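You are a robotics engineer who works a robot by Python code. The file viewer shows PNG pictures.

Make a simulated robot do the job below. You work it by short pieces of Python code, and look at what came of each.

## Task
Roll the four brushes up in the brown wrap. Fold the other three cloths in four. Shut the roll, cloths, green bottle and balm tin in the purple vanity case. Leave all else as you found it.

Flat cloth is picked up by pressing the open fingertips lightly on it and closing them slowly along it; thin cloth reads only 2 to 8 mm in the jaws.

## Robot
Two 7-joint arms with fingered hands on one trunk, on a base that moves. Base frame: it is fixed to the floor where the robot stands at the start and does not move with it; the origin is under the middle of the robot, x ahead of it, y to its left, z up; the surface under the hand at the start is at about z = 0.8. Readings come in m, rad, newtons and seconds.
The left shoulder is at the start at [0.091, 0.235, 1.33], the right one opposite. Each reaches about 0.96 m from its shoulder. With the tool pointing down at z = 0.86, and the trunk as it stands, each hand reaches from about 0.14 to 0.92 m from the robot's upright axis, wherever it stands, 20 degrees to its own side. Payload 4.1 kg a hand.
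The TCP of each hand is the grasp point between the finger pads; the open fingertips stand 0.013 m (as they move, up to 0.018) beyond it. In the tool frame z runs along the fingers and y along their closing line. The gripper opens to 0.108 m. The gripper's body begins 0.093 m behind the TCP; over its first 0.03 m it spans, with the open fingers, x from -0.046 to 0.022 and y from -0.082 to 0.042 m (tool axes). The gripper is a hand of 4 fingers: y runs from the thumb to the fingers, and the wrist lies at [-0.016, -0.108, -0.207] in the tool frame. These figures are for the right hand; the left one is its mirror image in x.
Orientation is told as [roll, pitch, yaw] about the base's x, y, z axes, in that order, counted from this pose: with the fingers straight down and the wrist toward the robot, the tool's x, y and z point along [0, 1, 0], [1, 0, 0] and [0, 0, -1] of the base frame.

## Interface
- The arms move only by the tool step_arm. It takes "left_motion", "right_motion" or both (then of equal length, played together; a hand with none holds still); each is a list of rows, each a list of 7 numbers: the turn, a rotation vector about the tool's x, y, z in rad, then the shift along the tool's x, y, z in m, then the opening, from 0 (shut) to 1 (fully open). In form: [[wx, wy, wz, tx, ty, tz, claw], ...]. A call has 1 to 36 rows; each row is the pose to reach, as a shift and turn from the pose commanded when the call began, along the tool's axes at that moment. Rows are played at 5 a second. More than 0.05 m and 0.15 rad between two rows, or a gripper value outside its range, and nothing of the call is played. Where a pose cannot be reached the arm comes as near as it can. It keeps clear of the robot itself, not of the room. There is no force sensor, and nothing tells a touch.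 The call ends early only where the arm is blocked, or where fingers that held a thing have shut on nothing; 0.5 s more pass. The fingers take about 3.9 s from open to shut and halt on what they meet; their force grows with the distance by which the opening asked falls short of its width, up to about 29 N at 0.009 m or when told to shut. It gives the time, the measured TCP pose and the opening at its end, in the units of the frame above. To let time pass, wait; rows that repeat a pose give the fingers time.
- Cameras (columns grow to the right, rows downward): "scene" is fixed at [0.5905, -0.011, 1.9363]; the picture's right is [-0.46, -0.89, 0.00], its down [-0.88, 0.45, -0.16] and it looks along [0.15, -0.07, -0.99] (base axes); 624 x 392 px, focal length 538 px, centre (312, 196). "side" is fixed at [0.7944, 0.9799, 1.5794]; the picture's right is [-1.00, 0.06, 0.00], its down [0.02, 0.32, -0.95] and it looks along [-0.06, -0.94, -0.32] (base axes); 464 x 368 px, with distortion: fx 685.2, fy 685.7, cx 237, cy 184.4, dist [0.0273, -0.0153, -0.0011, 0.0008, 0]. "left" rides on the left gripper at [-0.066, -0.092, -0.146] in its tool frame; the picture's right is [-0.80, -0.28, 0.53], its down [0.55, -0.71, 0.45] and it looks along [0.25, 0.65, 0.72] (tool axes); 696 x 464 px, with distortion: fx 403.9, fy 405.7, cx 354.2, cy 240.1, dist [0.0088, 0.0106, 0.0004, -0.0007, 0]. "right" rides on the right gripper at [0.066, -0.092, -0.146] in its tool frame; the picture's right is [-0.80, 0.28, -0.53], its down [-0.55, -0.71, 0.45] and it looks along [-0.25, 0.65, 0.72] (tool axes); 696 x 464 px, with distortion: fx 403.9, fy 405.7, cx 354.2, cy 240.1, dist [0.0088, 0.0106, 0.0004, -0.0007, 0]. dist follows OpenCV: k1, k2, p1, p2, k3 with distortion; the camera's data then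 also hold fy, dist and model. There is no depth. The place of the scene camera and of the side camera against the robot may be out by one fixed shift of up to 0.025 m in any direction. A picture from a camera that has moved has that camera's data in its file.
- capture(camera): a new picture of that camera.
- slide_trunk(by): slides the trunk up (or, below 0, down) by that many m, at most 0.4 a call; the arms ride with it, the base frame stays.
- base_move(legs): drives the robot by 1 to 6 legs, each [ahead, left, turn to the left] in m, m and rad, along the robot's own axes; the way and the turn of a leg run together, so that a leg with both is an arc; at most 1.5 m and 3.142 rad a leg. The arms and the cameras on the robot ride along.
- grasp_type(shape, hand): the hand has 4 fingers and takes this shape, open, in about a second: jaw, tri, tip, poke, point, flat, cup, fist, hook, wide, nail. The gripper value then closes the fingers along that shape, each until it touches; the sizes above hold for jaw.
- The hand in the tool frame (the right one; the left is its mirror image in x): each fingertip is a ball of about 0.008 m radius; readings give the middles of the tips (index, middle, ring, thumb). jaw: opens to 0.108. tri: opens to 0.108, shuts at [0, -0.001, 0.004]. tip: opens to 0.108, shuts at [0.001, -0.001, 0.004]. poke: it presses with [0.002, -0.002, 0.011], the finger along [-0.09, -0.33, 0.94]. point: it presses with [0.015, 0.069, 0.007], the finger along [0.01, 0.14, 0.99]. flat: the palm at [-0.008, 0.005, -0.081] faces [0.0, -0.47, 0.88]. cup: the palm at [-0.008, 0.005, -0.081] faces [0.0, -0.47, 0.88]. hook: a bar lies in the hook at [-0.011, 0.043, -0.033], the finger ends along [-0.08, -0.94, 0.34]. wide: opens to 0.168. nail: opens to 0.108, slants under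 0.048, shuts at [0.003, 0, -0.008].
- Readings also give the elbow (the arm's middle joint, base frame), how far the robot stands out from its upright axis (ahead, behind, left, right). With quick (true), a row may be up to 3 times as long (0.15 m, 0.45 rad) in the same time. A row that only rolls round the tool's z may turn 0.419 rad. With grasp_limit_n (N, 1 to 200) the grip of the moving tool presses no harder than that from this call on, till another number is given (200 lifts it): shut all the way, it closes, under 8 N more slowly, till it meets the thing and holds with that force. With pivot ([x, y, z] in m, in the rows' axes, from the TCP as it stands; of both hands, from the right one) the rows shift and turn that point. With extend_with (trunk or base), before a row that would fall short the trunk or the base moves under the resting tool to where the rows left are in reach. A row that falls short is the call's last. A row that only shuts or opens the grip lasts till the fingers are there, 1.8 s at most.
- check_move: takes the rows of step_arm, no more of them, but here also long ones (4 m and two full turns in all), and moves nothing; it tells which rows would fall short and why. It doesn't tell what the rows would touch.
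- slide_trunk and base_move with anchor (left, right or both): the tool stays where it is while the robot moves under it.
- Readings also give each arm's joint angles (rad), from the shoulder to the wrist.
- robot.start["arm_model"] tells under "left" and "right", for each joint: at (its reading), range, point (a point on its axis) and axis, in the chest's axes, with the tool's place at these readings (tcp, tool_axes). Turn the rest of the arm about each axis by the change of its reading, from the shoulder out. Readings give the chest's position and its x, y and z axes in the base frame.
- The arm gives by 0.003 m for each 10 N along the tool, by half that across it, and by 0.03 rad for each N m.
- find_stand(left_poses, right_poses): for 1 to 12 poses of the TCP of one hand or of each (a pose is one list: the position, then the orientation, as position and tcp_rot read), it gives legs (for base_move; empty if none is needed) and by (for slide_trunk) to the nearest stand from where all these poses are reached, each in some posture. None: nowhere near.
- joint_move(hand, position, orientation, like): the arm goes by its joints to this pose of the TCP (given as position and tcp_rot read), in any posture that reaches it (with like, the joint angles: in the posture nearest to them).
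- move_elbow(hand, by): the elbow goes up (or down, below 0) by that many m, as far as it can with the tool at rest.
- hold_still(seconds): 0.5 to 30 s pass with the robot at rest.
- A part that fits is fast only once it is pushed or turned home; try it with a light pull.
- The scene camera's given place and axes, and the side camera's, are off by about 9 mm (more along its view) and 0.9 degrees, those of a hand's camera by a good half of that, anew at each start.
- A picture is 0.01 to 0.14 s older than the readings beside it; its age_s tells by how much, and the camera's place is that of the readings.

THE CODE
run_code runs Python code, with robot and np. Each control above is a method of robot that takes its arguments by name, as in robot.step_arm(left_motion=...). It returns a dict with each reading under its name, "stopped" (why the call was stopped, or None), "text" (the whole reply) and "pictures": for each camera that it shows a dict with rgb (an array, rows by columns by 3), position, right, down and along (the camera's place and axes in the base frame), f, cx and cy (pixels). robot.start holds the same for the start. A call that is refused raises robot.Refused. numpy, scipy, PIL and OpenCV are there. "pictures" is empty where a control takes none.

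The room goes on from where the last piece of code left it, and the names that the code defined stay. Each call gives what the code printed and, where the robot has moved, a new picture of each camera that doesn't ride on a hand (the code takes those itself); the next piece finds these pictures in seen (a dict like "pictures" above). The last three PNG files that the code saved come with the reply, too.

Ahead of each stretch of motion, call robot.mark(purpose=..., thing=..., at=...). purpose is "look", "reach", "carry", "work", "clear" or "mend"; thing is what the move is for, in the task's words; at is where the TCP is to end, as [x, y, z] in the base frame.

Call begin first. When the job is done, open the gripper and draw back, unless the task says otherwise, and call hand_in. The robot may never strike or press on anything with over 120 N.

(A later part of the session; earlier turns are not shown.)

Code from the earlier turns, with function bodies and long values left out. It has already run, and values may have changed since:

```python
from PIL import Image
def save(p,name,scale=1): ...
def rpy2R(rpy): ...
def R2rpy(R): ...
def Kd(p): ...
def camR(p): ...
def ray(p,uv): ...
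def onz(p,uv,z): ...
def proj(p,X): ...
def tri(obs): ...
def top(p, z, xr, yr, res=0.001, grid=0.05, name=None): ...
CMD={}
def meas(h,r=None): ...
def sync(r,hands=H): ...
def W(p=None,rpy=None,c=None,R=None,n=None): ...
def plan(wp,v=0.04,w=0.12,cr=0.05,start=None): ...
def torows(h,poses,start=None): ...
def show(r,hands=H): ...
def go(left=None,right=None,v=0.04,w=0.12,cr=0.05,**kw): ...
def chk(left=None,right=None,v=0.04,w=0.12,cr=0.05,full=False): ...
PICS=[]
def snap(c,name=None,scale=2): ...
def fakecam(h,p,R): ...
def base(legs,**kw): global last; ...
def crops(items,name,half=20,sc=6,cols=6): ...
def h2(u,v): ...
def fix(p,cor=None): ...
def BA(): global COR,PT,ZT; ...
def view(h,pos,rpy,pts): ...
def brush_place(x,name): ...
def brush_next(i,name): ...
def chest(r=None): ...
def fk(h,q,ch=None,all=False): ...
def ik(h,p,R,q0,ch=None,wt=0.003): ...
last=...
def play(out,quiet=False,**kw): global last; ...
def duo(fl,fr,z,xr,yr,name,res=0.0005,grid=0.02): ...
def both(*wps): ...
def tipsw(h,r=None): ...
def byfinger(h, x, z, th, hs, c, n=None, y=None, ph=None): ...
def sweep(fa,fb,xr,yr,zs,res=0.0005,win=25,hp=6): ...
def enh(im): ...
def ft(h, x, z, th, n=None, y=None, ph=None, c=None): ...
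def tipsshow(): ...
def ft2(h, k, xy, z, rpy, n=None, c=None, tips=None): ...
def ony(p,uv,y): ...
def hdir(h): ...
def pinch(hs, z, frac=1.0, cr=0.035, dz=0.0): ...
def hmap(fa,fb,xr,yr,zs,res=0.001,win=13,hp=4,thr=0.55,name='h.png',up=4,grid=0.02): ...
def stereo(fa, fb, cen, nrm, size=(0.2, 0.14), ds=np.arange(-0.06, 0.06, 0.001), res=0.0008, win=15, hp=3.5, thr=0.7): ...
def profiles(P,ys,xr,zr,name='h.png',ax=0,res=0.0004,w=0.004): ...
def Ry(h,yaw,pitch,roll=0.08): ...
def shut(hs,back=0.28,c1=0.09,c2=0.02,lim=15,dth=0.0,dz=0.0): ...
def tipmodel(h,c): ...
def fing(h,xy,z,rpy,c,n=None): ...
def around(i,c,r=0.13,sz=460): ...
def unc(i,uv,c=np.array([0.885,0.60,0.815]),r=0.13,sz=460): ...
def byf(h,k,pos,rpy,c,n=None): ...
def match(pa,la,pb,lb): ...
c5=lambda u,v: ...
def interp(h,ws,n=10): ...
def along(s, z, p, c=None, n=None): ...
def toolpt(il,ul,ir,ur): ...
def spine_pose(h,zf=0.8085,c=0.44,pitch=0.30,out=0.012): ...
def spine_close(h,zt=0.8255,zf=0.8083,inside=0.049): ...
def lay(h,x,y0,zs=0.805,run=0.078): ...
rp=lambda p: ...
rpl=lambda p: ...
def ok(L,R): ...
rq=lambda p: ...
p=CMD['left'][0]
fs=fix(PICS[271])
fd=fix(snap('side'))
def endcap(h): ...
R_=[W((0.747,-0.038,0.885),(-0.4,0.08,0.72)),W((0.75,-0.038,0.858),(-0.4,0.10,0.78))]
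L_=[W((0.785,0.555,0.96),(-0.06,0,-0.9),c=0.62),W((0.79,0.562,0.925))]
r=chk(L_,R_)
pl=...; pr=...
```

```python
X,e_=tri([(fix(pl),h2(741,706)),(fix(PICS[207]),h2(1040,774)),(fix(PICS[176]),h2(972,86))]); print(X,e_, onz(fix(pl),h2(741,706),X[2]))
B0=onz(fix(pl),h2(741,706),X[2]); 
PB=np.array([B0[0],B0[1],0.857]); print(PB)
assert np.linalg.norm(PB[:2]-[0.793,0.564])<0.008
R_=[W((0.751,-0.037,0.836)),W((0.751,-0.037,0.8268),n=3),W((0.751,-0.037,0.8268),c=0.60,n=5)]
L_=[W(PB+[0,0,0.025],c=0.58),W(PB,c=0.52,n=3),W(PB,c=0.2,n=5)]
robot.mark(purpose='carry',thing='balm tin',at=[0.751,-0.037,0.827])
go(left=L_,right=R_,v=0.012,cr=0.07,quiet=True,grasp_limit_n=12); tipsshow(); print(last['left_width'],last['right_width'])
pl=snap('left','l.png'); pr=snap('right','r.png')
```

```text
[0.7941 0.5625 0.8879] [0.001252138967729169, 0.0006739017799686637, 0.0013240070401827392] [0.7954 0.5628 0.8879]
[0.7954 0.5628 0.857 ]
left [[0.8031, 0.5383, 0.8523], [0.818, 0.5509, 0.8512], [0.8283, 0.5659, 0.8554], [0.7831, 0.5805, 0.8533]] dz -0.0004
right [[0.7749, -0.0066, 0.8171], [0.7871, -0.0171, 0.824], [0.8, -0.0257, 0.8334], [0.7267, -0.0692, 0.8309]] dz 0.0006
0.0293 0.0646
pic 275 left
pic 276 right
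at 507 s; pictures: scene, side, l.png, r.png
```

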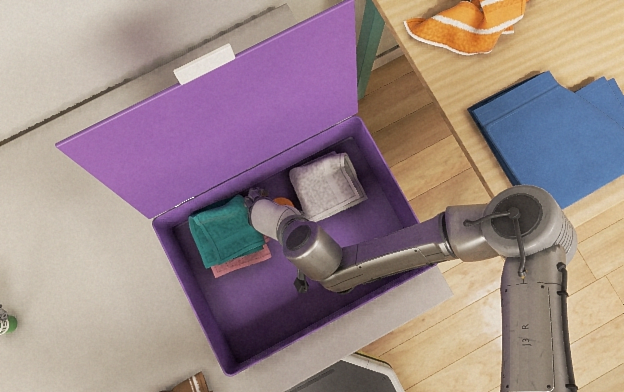

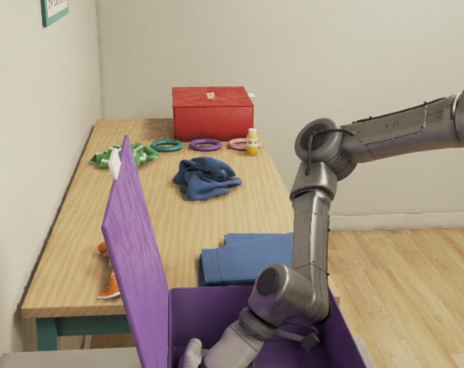

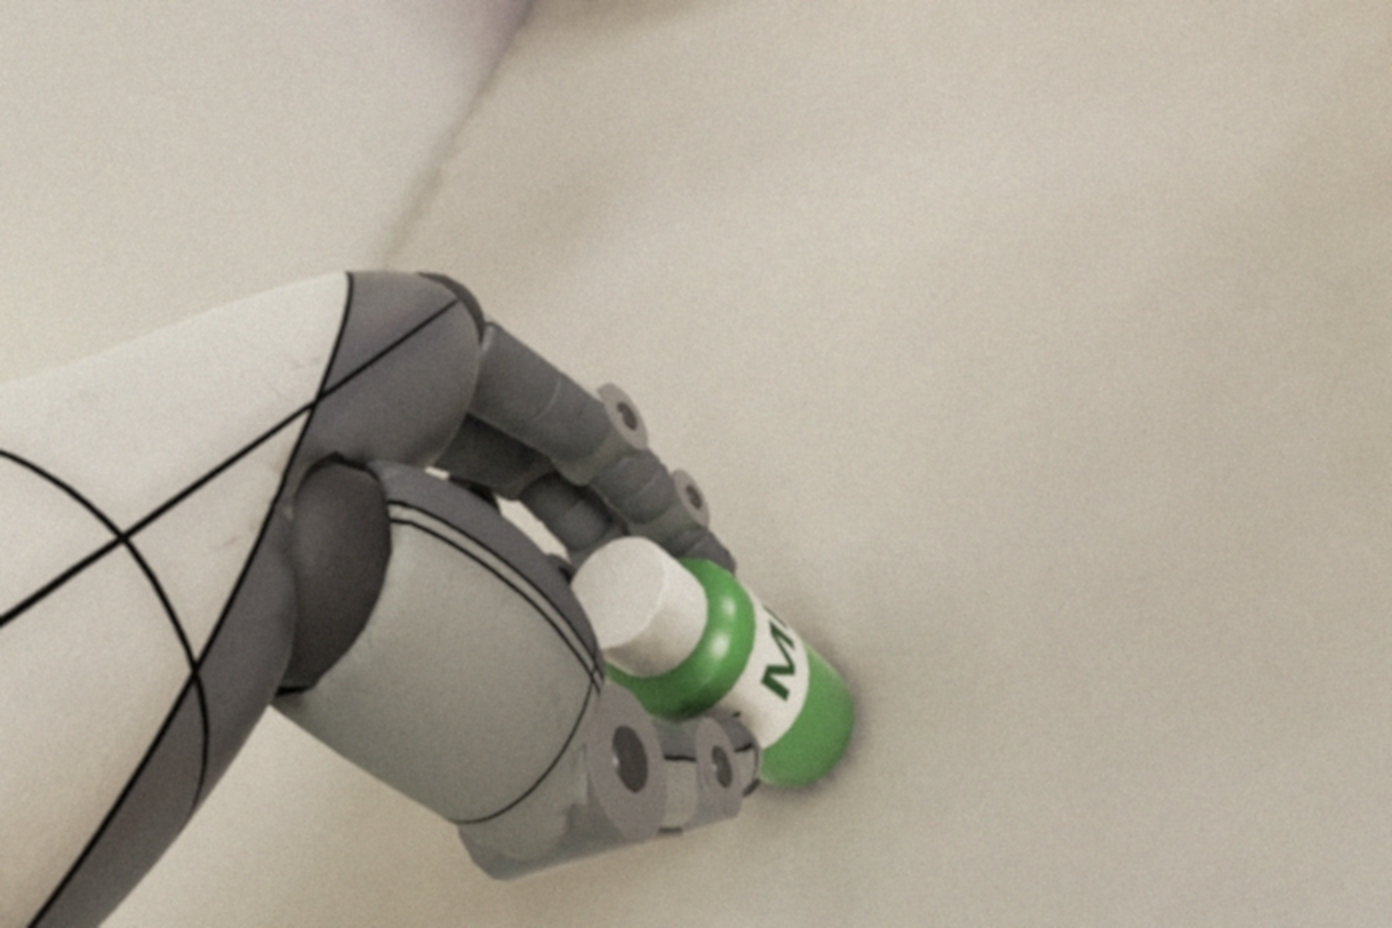

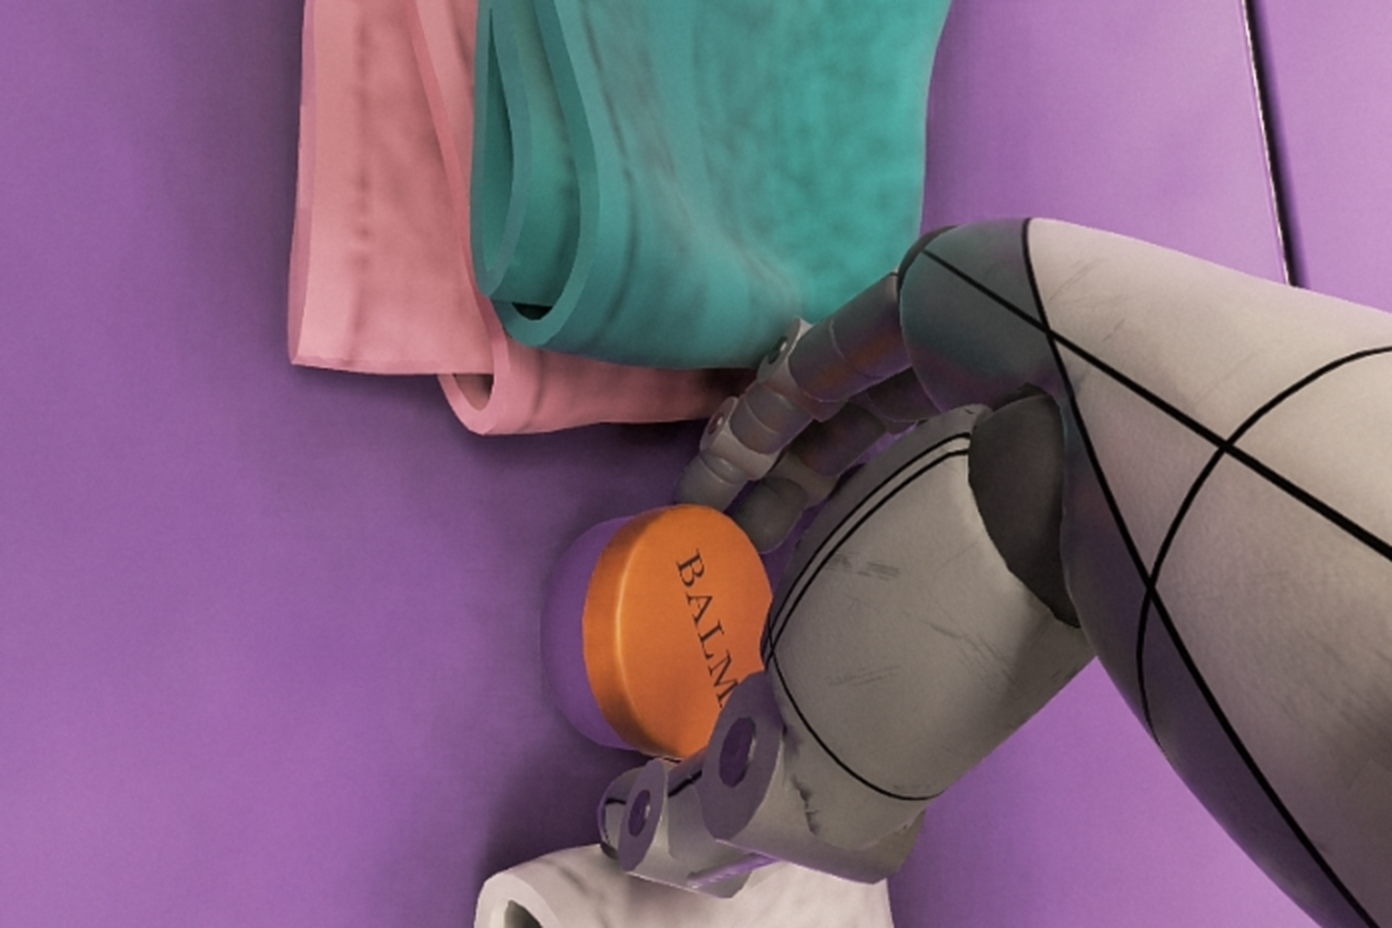

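```python
R_=[W((0.750,-0.041,0.88)),W((0.72,-0.01,0.99),(-0.2,0.1,0.6),c=0.69),W((0.66,0.20,1.02),(0,0.15,0.3)),W((0.56,0.37,0.95),(0.06,0.1,0.05)),W((0.515,0.39,0.89),(0.06,0,0)),W((0.51,0.39,0.813))]
L_=[W(PB+[0,0,0.04]),W((0.78,0.58,0.96)),W((0.76,0.62,1.01)),W((0.75,0.64,1.02)),W((0.75,0.64,1.02)),W((0.75,0.64,1.02))]
print(ok(L_,R_)); r=chk(L_[:5],R_[:5])
poses=[[0.51,0.39,0.813,0.06,0,0],[0.53,0.39,0.95,0.06,0,0],[0.66,0.25,1.06,0.06,0.1,0],[0.66,-0.08,1.06,0.06,0.1,0],[0.665,-0.08,0.89,0.06,0.1,0],[0.59,-0.08,0.835,0.06,0.42,0]]
print(robot.find_stand(right_poses=poses)['text'])
```

```text
every row is in reach
19 rows: every row is in reach
left fingertips at the last pose, as now bent (base frame): [[0.757, 0.616, 1.015], [0.771, 0.628, 1.015], [0.782, 0.643, 1.018], [0.737, 0.657, 1.016]]
right fingertips at the last pose, as now bent (base frame): [[0.555, 0.398, 0.886], [0.556, 0.38, 0.885], [0.557, 0.362, 0.888], [0.476, 0.386, 0.886]]
legs: []
by: 0.0
at 507 s; pictures: scene, side
```

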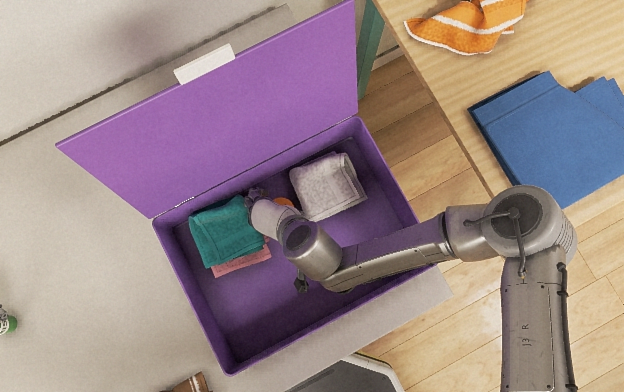

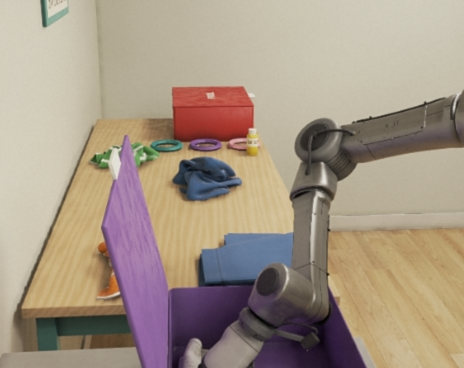

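```python
robot.mark(purpose='reach',thing='brush roll',at=[0.51,0.39,0.813])
R_[4]=W((0.52,0.39,0.90),(0.06,0,0))
go(left=L_[:5],right=R_[:5],v=0.035,cr=0.05,quiet=True); print(last['left_width'],endcap('right'),last['right_elbow'])
pr=snap('right','r.png'); pl=snap('left','l.png')
top(fix(pr),0.815,(0.42,0.62),(0.20,0.58),res=0.0004,grid=0.02,name='t.png');
```

```text
0.0274 (array([0.412, 0.362, 1.105]), array([0.336, 0.313, 1.044]), array([0.488, 0.41 , 1.166])) [0.549, 0.056, 1.179]
pic 277 right
pic 278 left
at 513 s; pictures: scene, side, r.png, l.png, t.png
```

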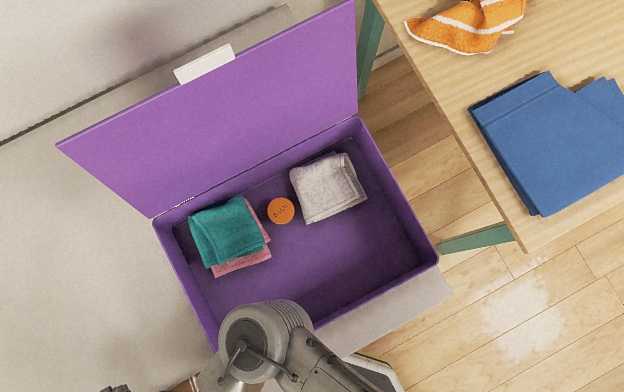

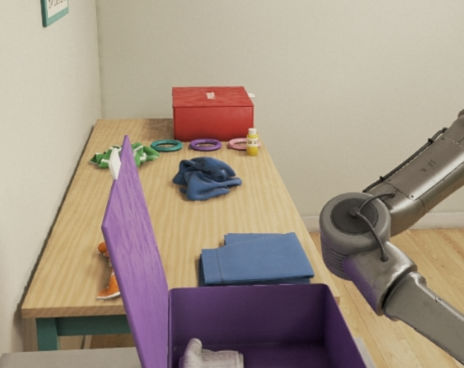

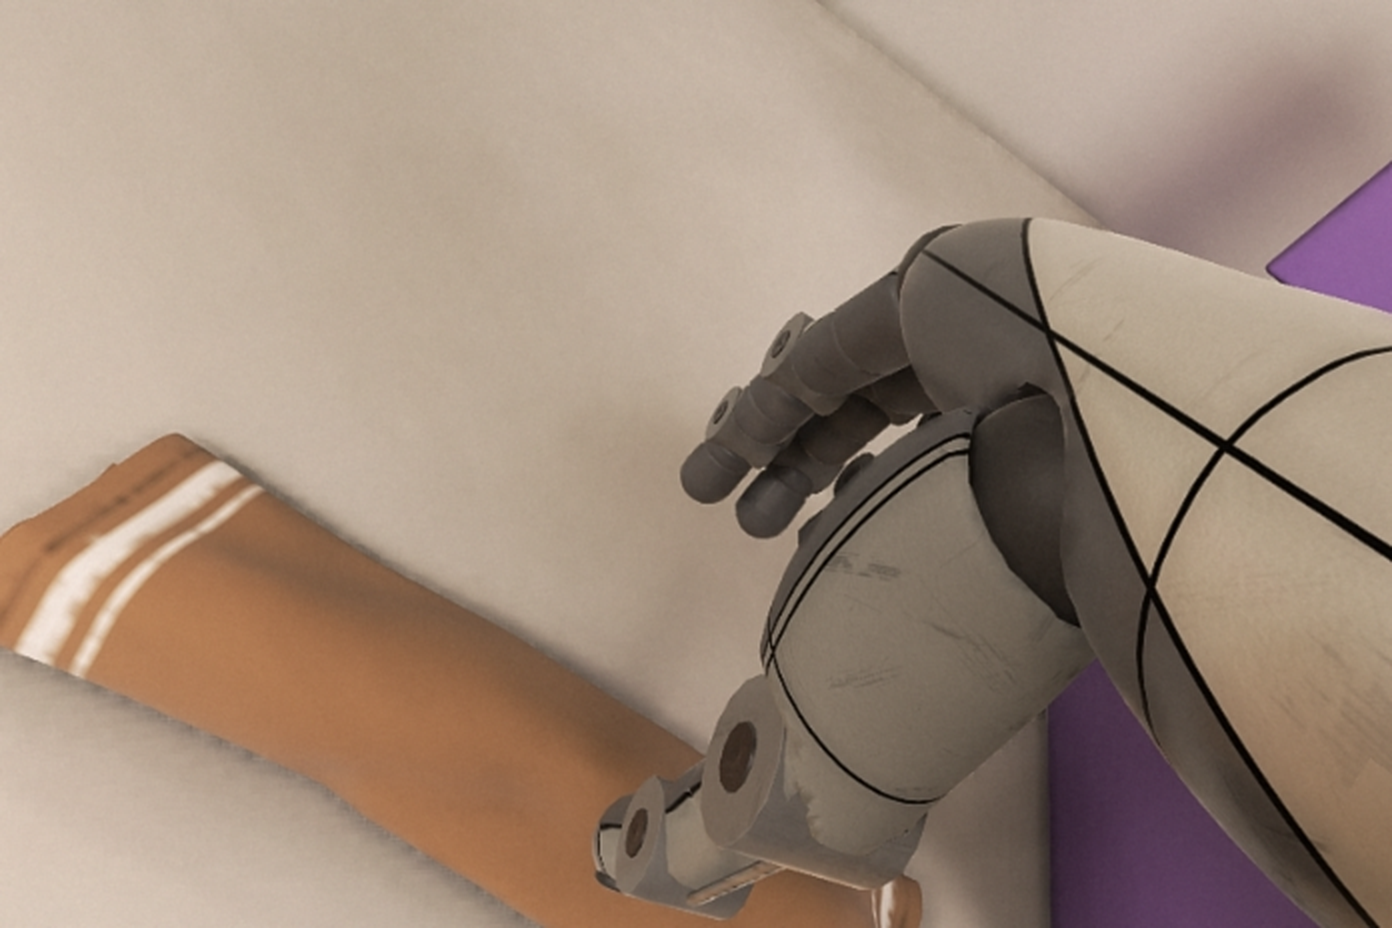

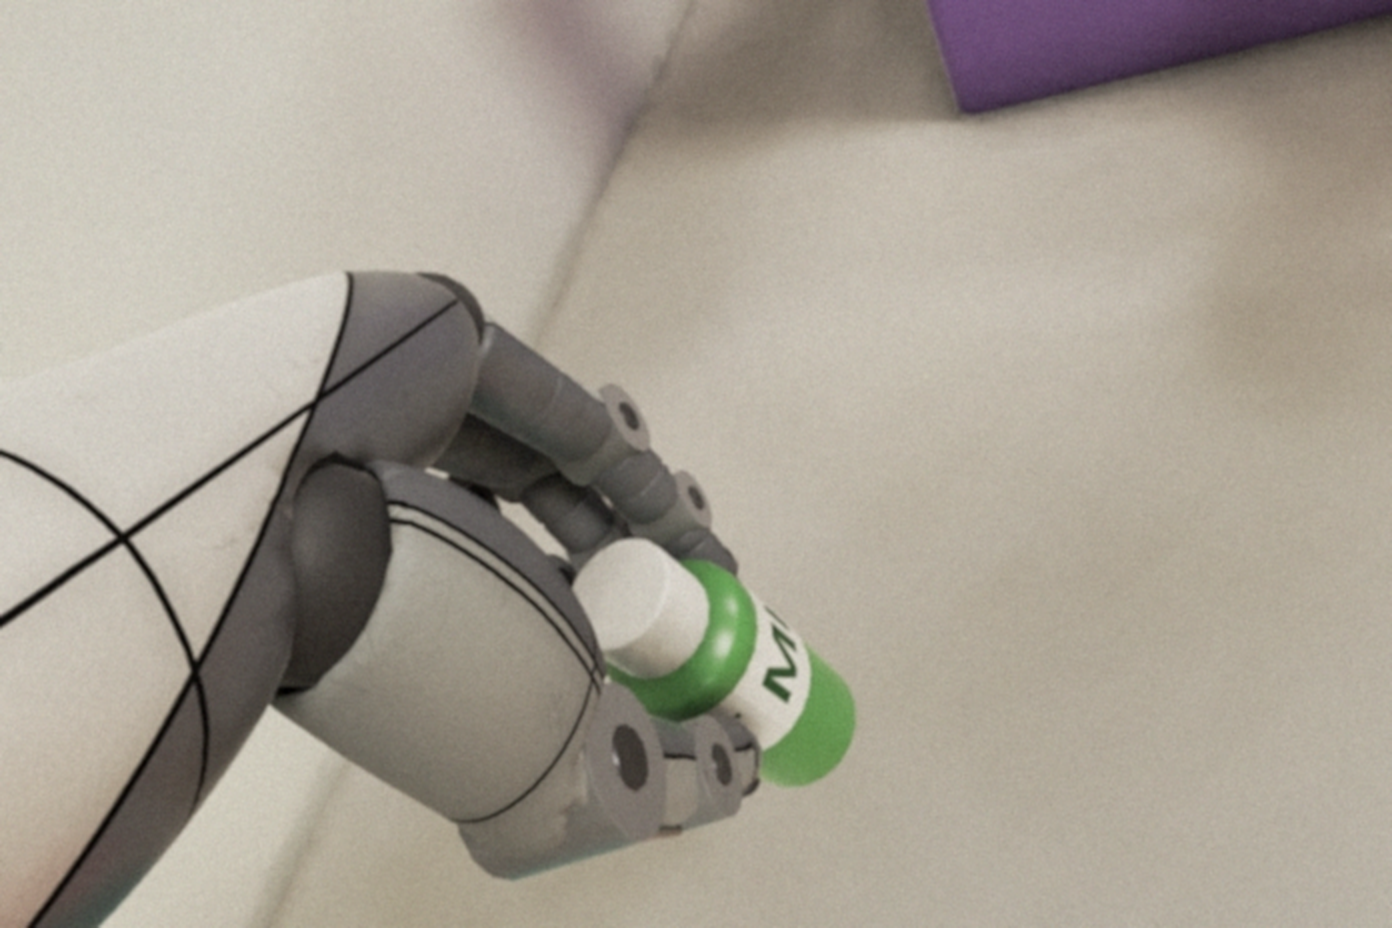

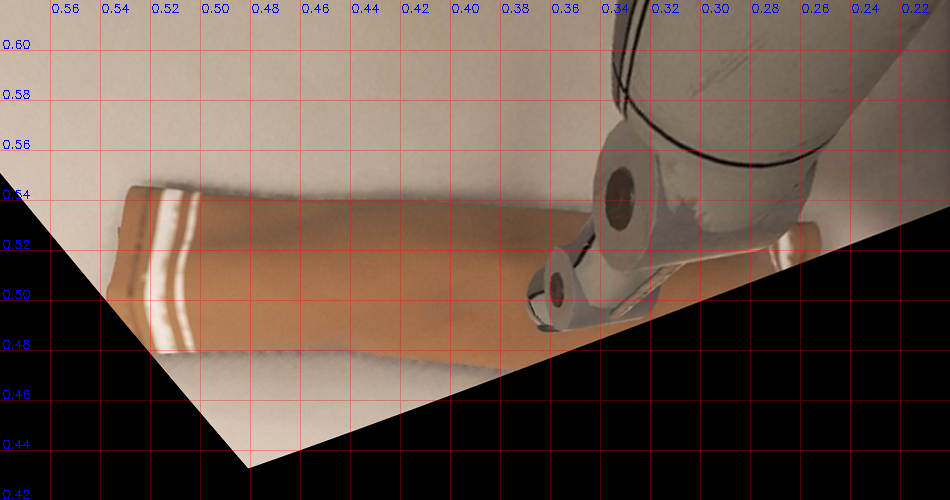

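```python
R_=[W((0.508,0.39,0.85),c=0.73),W((0.507,0.39,0.8135),n=3)]
go(right=R_,v=0.018,quiet=True); tipsshow(); print(last['right_elbow'])
pr=snap('right','r0.png')
go(right=[W((0.507,0.39,0.8135),c=0.05),W((0.507,0.39,0.8135),c=0.05,n=2)],cr=0.05,quiet=True,grasp_limit_n=14); tipsshow(); print(last['right_width'])
pr=snap('right','r.png')
```

```text
left [[0.7553, 0.6162, 1.0151], [0.7704, 0.6295, 1.0144], [0.7821, 0.6434, 1.0175], [0.7369, 0.658, 1.0154]] dz -0.0013
right [[0.5545, 0.3989, 0.8098], [0.5544, 0.3808, 0.8085], [0.5554, 0.3624, 0.8118], [0.4606, 0.3851, 0.8106]] dz -0.0001
[0.492, 0.038, 1.082]
pic 279 right
left [[0.7552, 0.6161, 1.0151], [0.7707, 0.6279, 1.0137], [0.782, 0.6433, 1.0175], [0.7356, 0.6582, 1.0157]] dz -0.0013
right [[0.5318, 0.3993, 0.8106], [0.5338, 0.3817, 0.811], [0.5362, 0.3624, 0.8123], [0.4894, 0.39, 0.8122]] dz 0.0006
0.0346
pic 280 right
at 519 s; pictures: scene, side, r0.png, r.png
```

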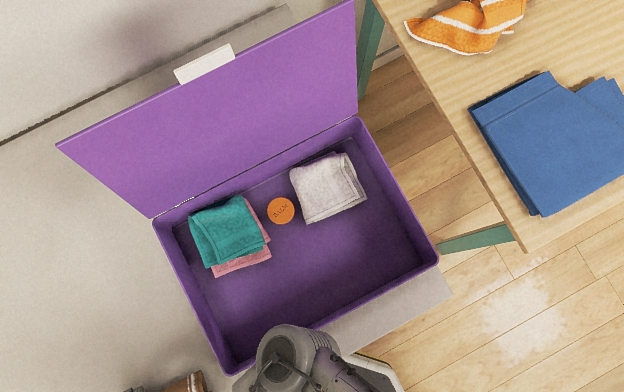

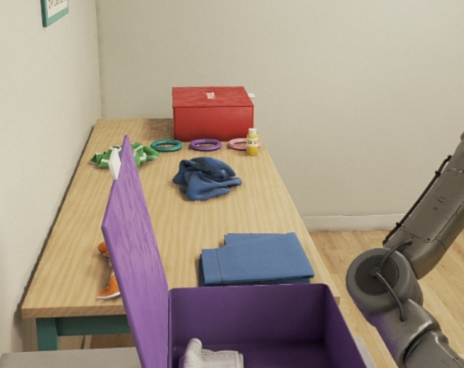

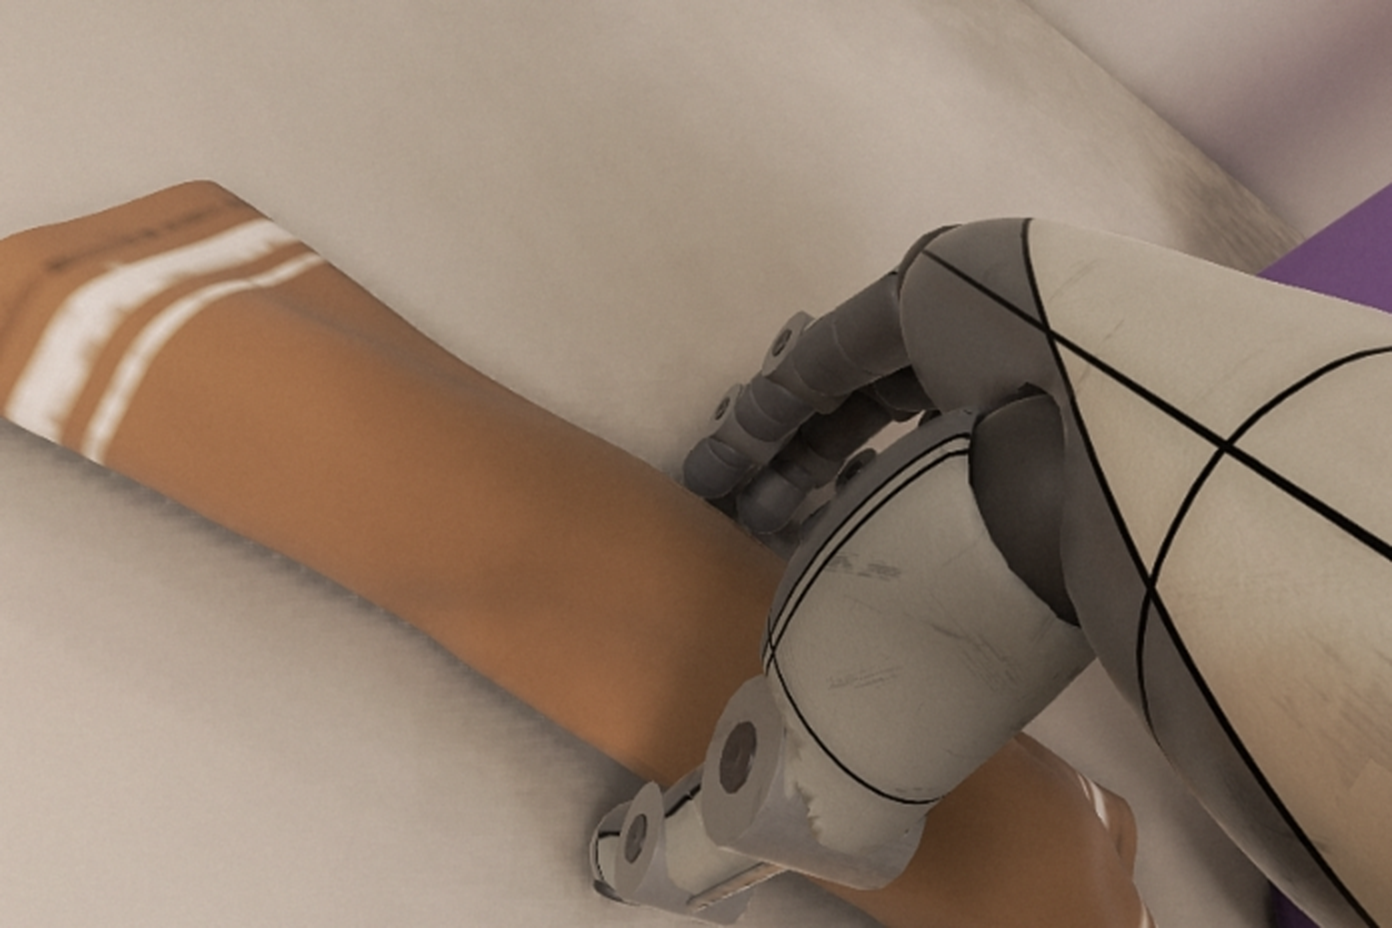

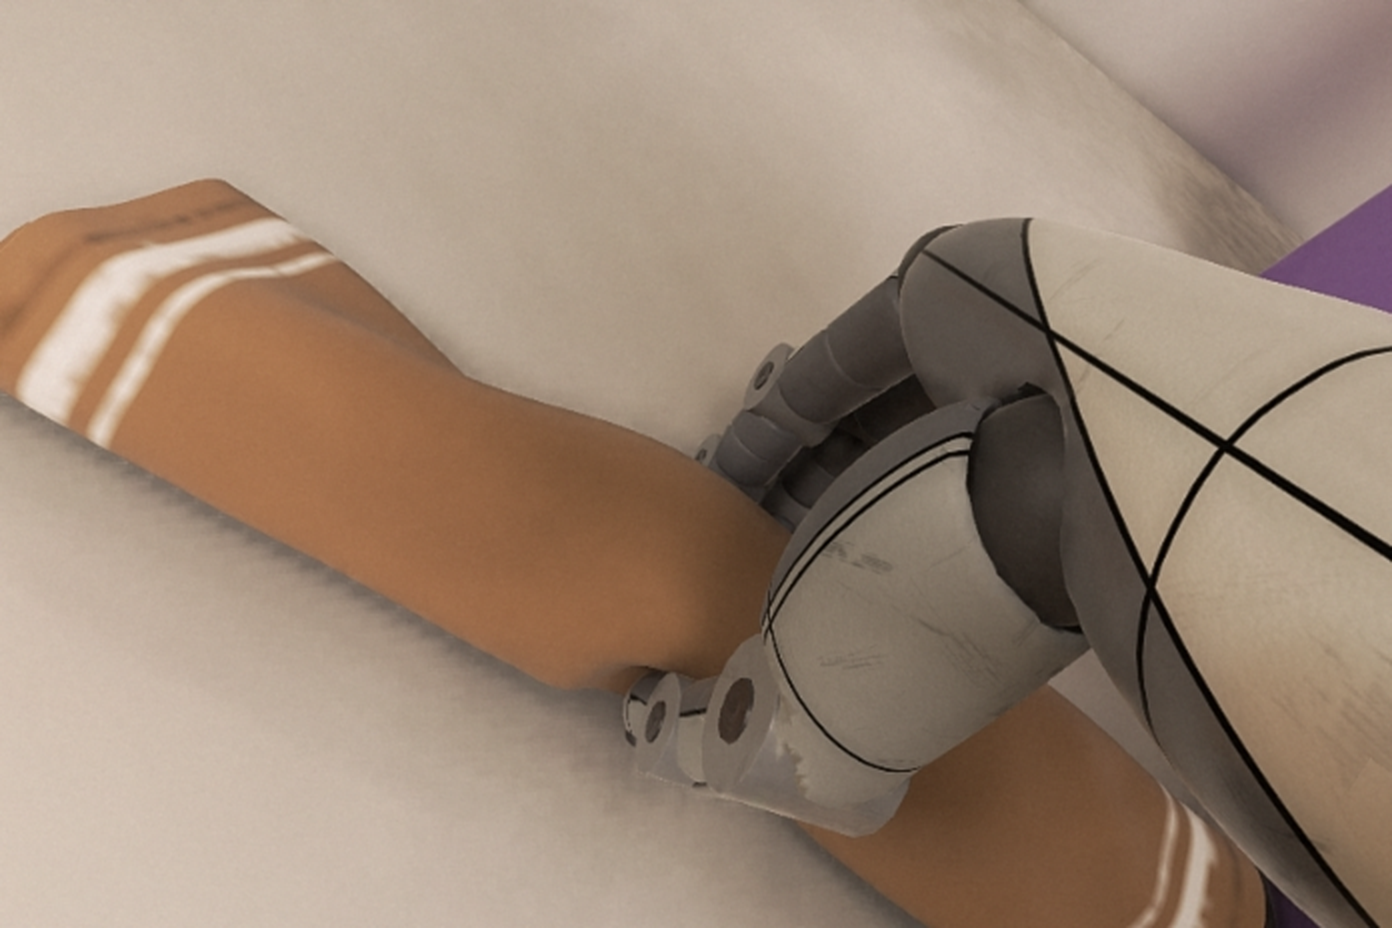

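```python
robot.mark(purpose='carry',thing='brush roll',at=[0.60,-0.085,0.835])
go(right=[W((0.508,0.39,0.85)),W((0.53,0.39,0.93),(0.06,0.03,0))],v=0.012,quiet=True); tipsshow(); print(last['right_width'])
pr=snap('right','r.png'); pl=snap('left','l.png')
```

```text
left [[0.7552, 0.6162, 1.0152], [0.7707, 0.628, 1.0138], [0.782, 0.6434, 1.0176], [0.7356, 0.6583, 1.0158]] dz -0.0012
right [[0.5477, 0.4002, 0.925], [0.551, 0.3807, 0.9238], [0.5514, 0.3635, 0.9273], [0.5189, 0.3914, 0.9291]] dz -0.0006
0.0205
pic 281 right
pic 282 left
at 523 s; pictures: scene, side, r.png, l.png
```

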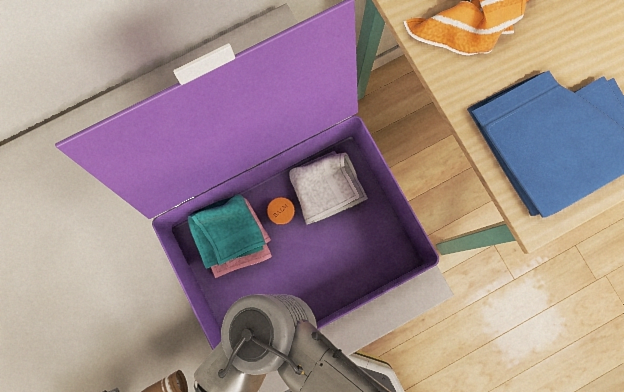

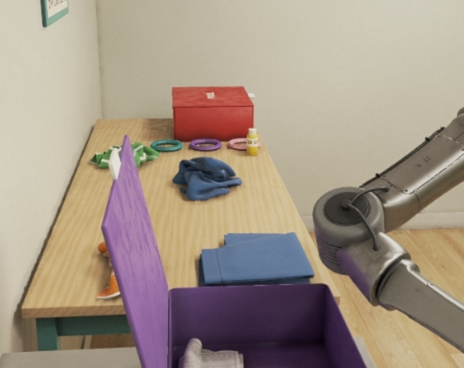

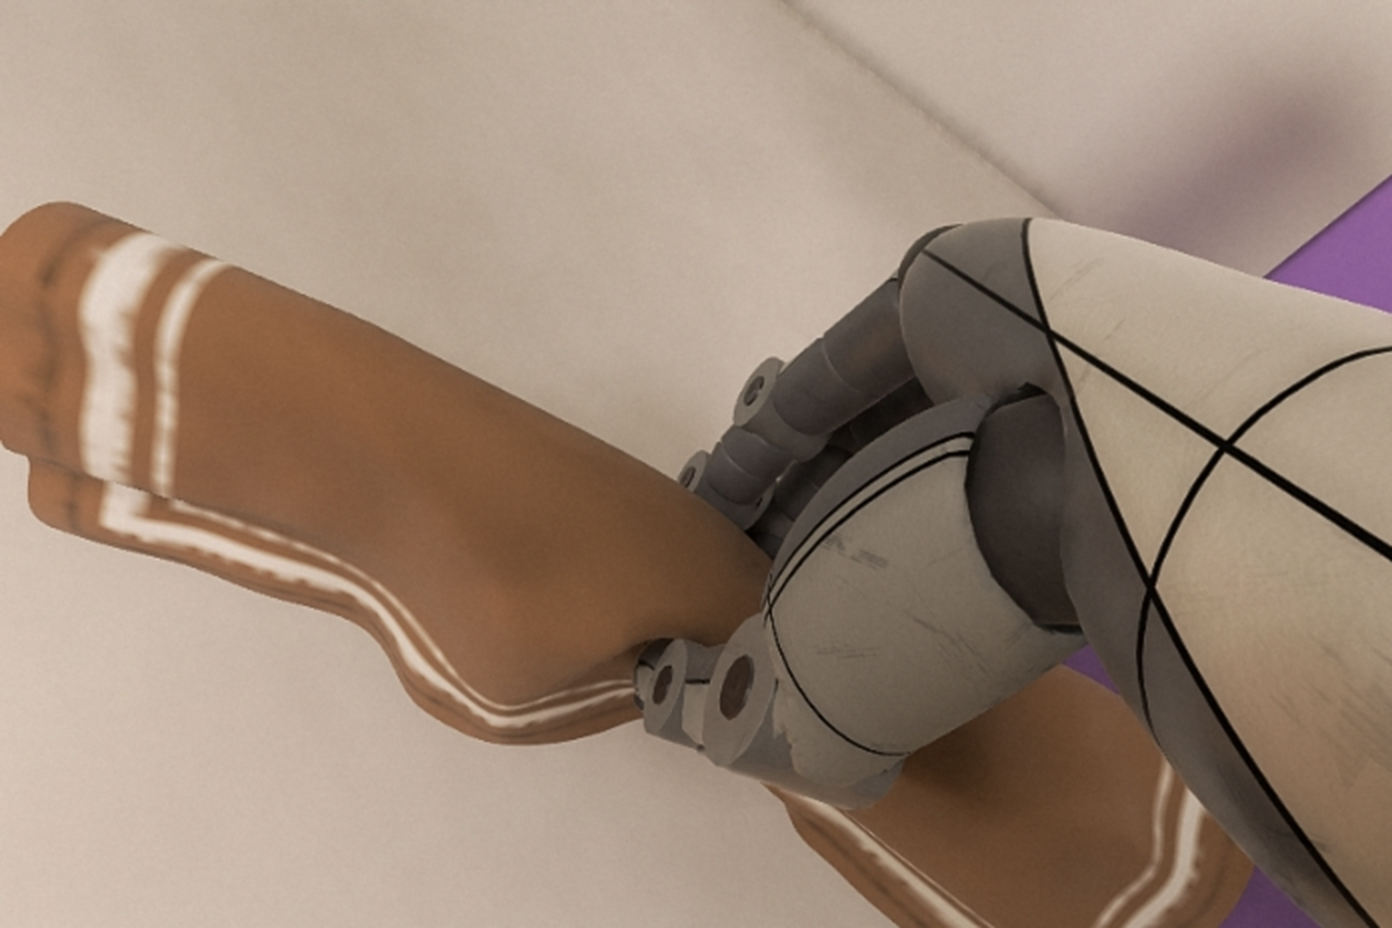

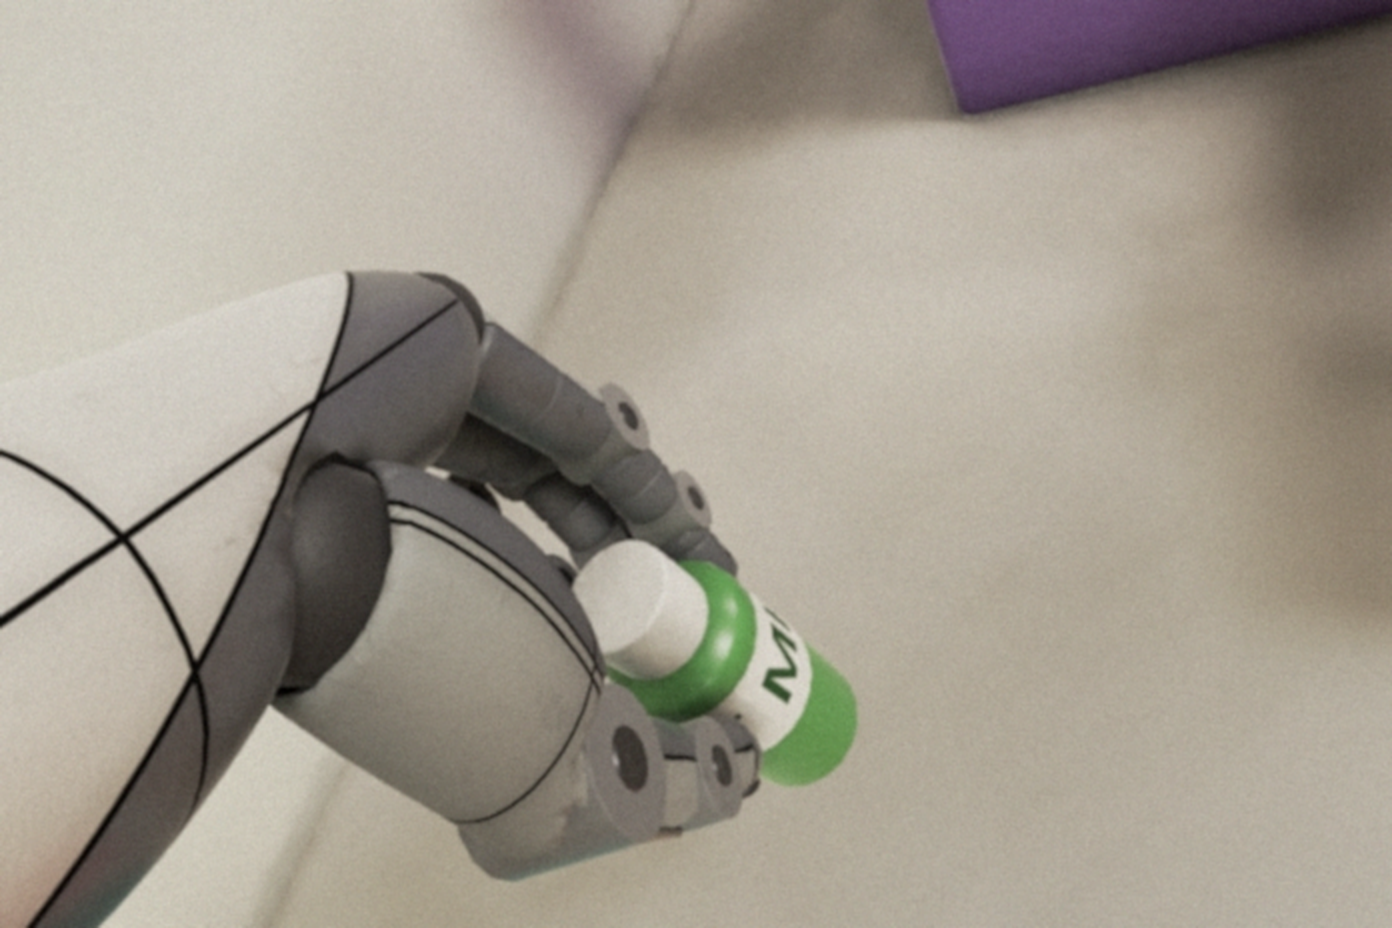

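```python
rr=lambda p:(0.06,p,0)
R_=[W((0.58,0.385,1.02),rr(0.08)),W((0.64,0.33,1.07),rr(0.12)),W((0.675,0.12,1.075),rr(0.18)),W((0.68,-0.06,1.06),rr(0.2)),W((0.675,-0.08,1.0),rr(0.18)),W((0.672,-0.08,0.915),rr(0.15))]
R2=[W((0.662,-0.08,0.888),rr(0.15)),W((0.625,-0.08,0.858),rr(0.28)),W((0.592,-0.08,0.840),rr(0.40)),W((0.585,-0.08,0.833),rr(0.42)),W((0.608,-0.08,0.835),rr(0.42))]
s=ok(None,R_+R2); print(s)
if 'every row' in s:
    go(right=R_,v=0.028,quiet=True); print(last['right_width'],endcap('right'),last['right_elbow'])
    pr=snap('right','r.png'); ps=snap('side','s.png')
```

```text
every row is in reach
0.0182 (array([ 0.596, -0.109,  1.135]), array([ 0.502, -0.086,  1.085]), array([ 0.69 , -0.132,  1.185])) [0.462, -0.402, 1.254]
pic 283 right
pic 284 side
at 530 s; pictures: scene, side, r.png, s.png
```

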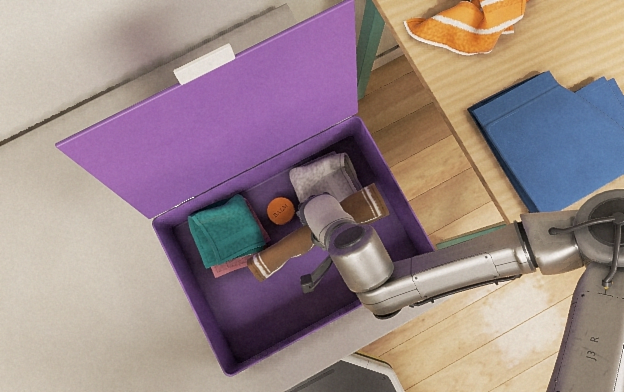

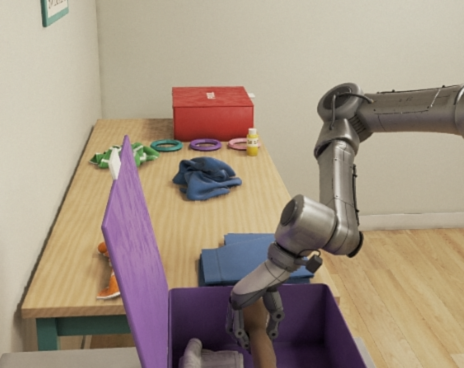

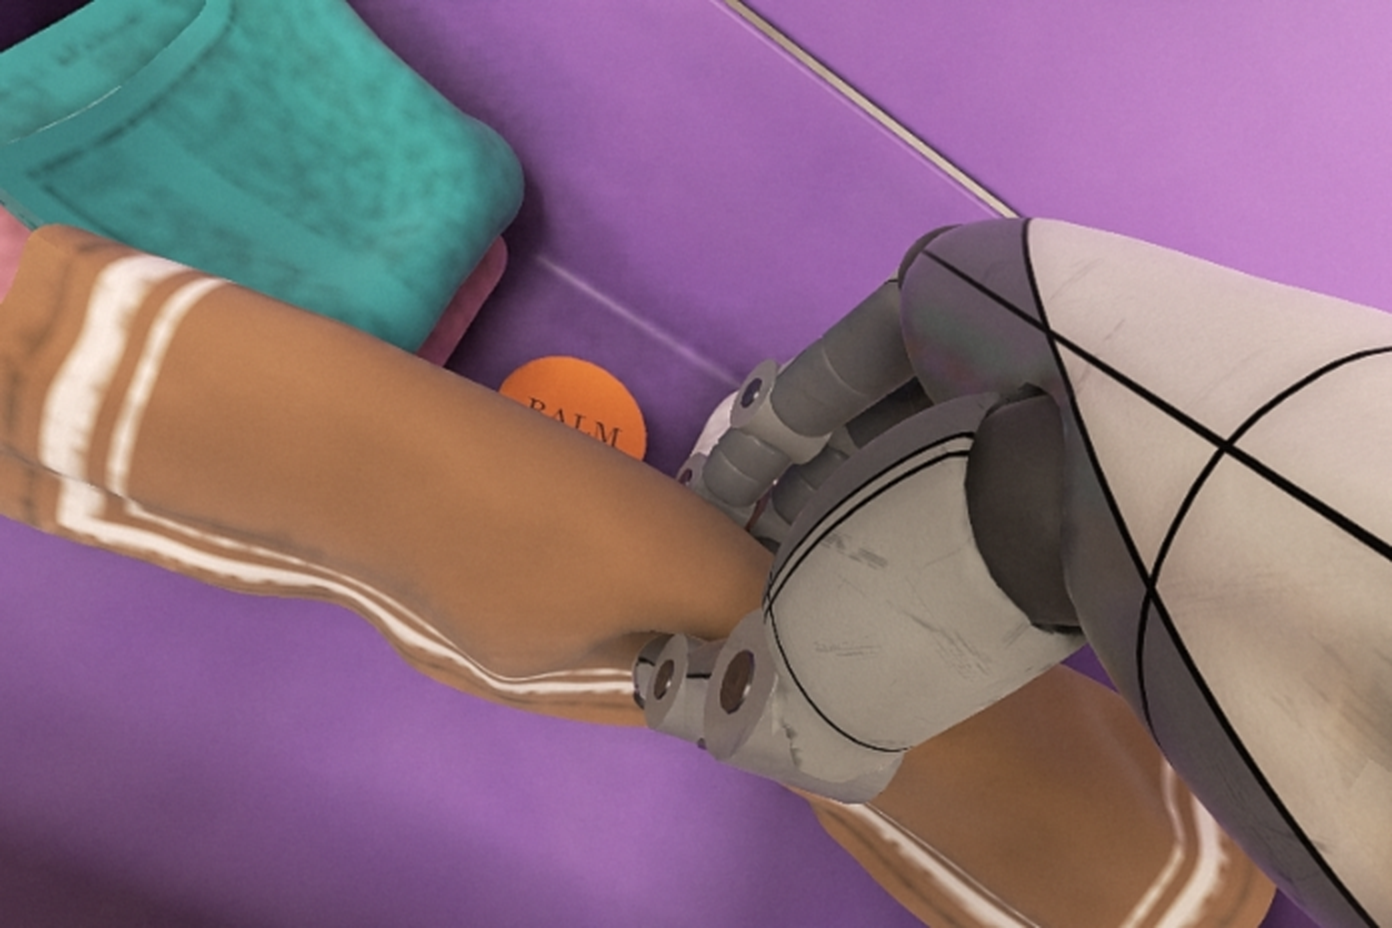

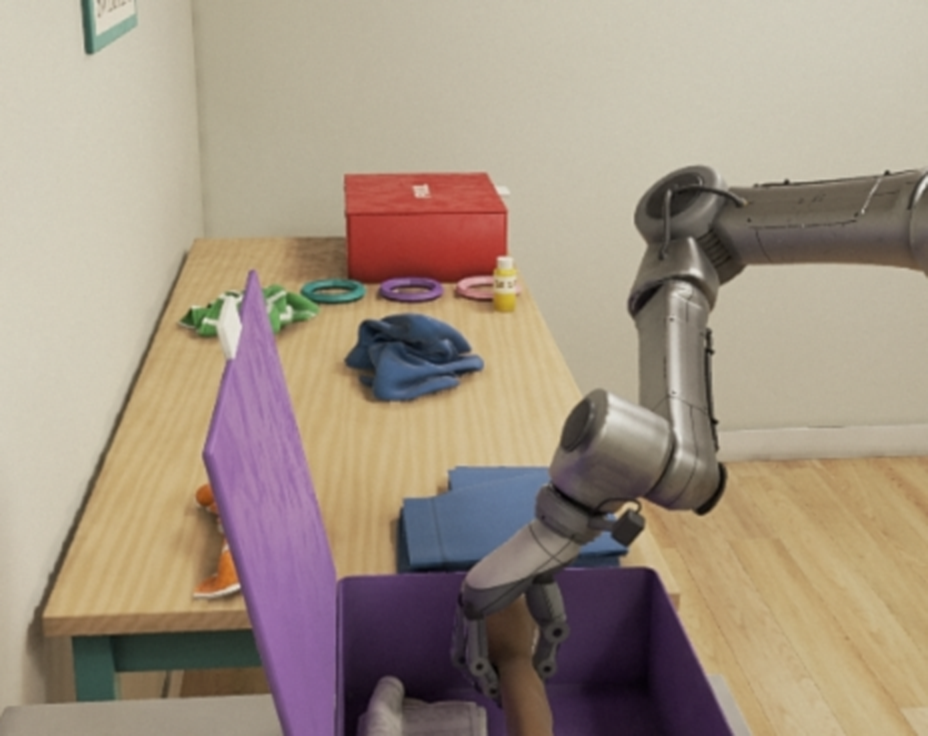

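```python
R2=[W((0.660,-0.08,0.890),rr(0.16)),W((0.622,-0.08,0.860),rr(0.28)),W((0.586,-0.08,0.841),rr(0.40)),W((0.577,-0.08,0.834),rr(0.42))]
s=ok(None,R2); print(s)
if 'every row' in s:
    go(right=R2,v=0.011,quiet=True); tipsshow(); print(last['right_width'],endcap('right'))
    pr=snap('right','r.png')
    Image.fromarray(np.clip(np.asarray(snap('scene')['rgb']).astype(float)[150:380,200:450]*1.3,0,255).astype(np.uint8)).resize((1250,1150),Image.BICUBIC).save('z.png')
```

```text
every row is in reach
left [[0.7549, 0.6157, 1.0155], [0.7698, 0.6287, 1.0147], [0.7817, 0.6429, 1.0179], [0.7353, 0.6578, 1.0161]] dz -0.0009
right [[0.5903, -0.07, 0.8278], [0.5923, -0.0882, 0.8262], [0.5948, -0.1061, 0.8283], [0.5667, -0.0793, 0.8403]] dz 0.0026
0.0167 (array([ 0.563, -0.109,  1.068]), array([ 0.46 , -0.082,  1.045]), array([ 0.666, -0.136,  1.091]))
pic 285 right
pic 286 scene
at 534 s; pictures: scene, side, r.png, z.png
```

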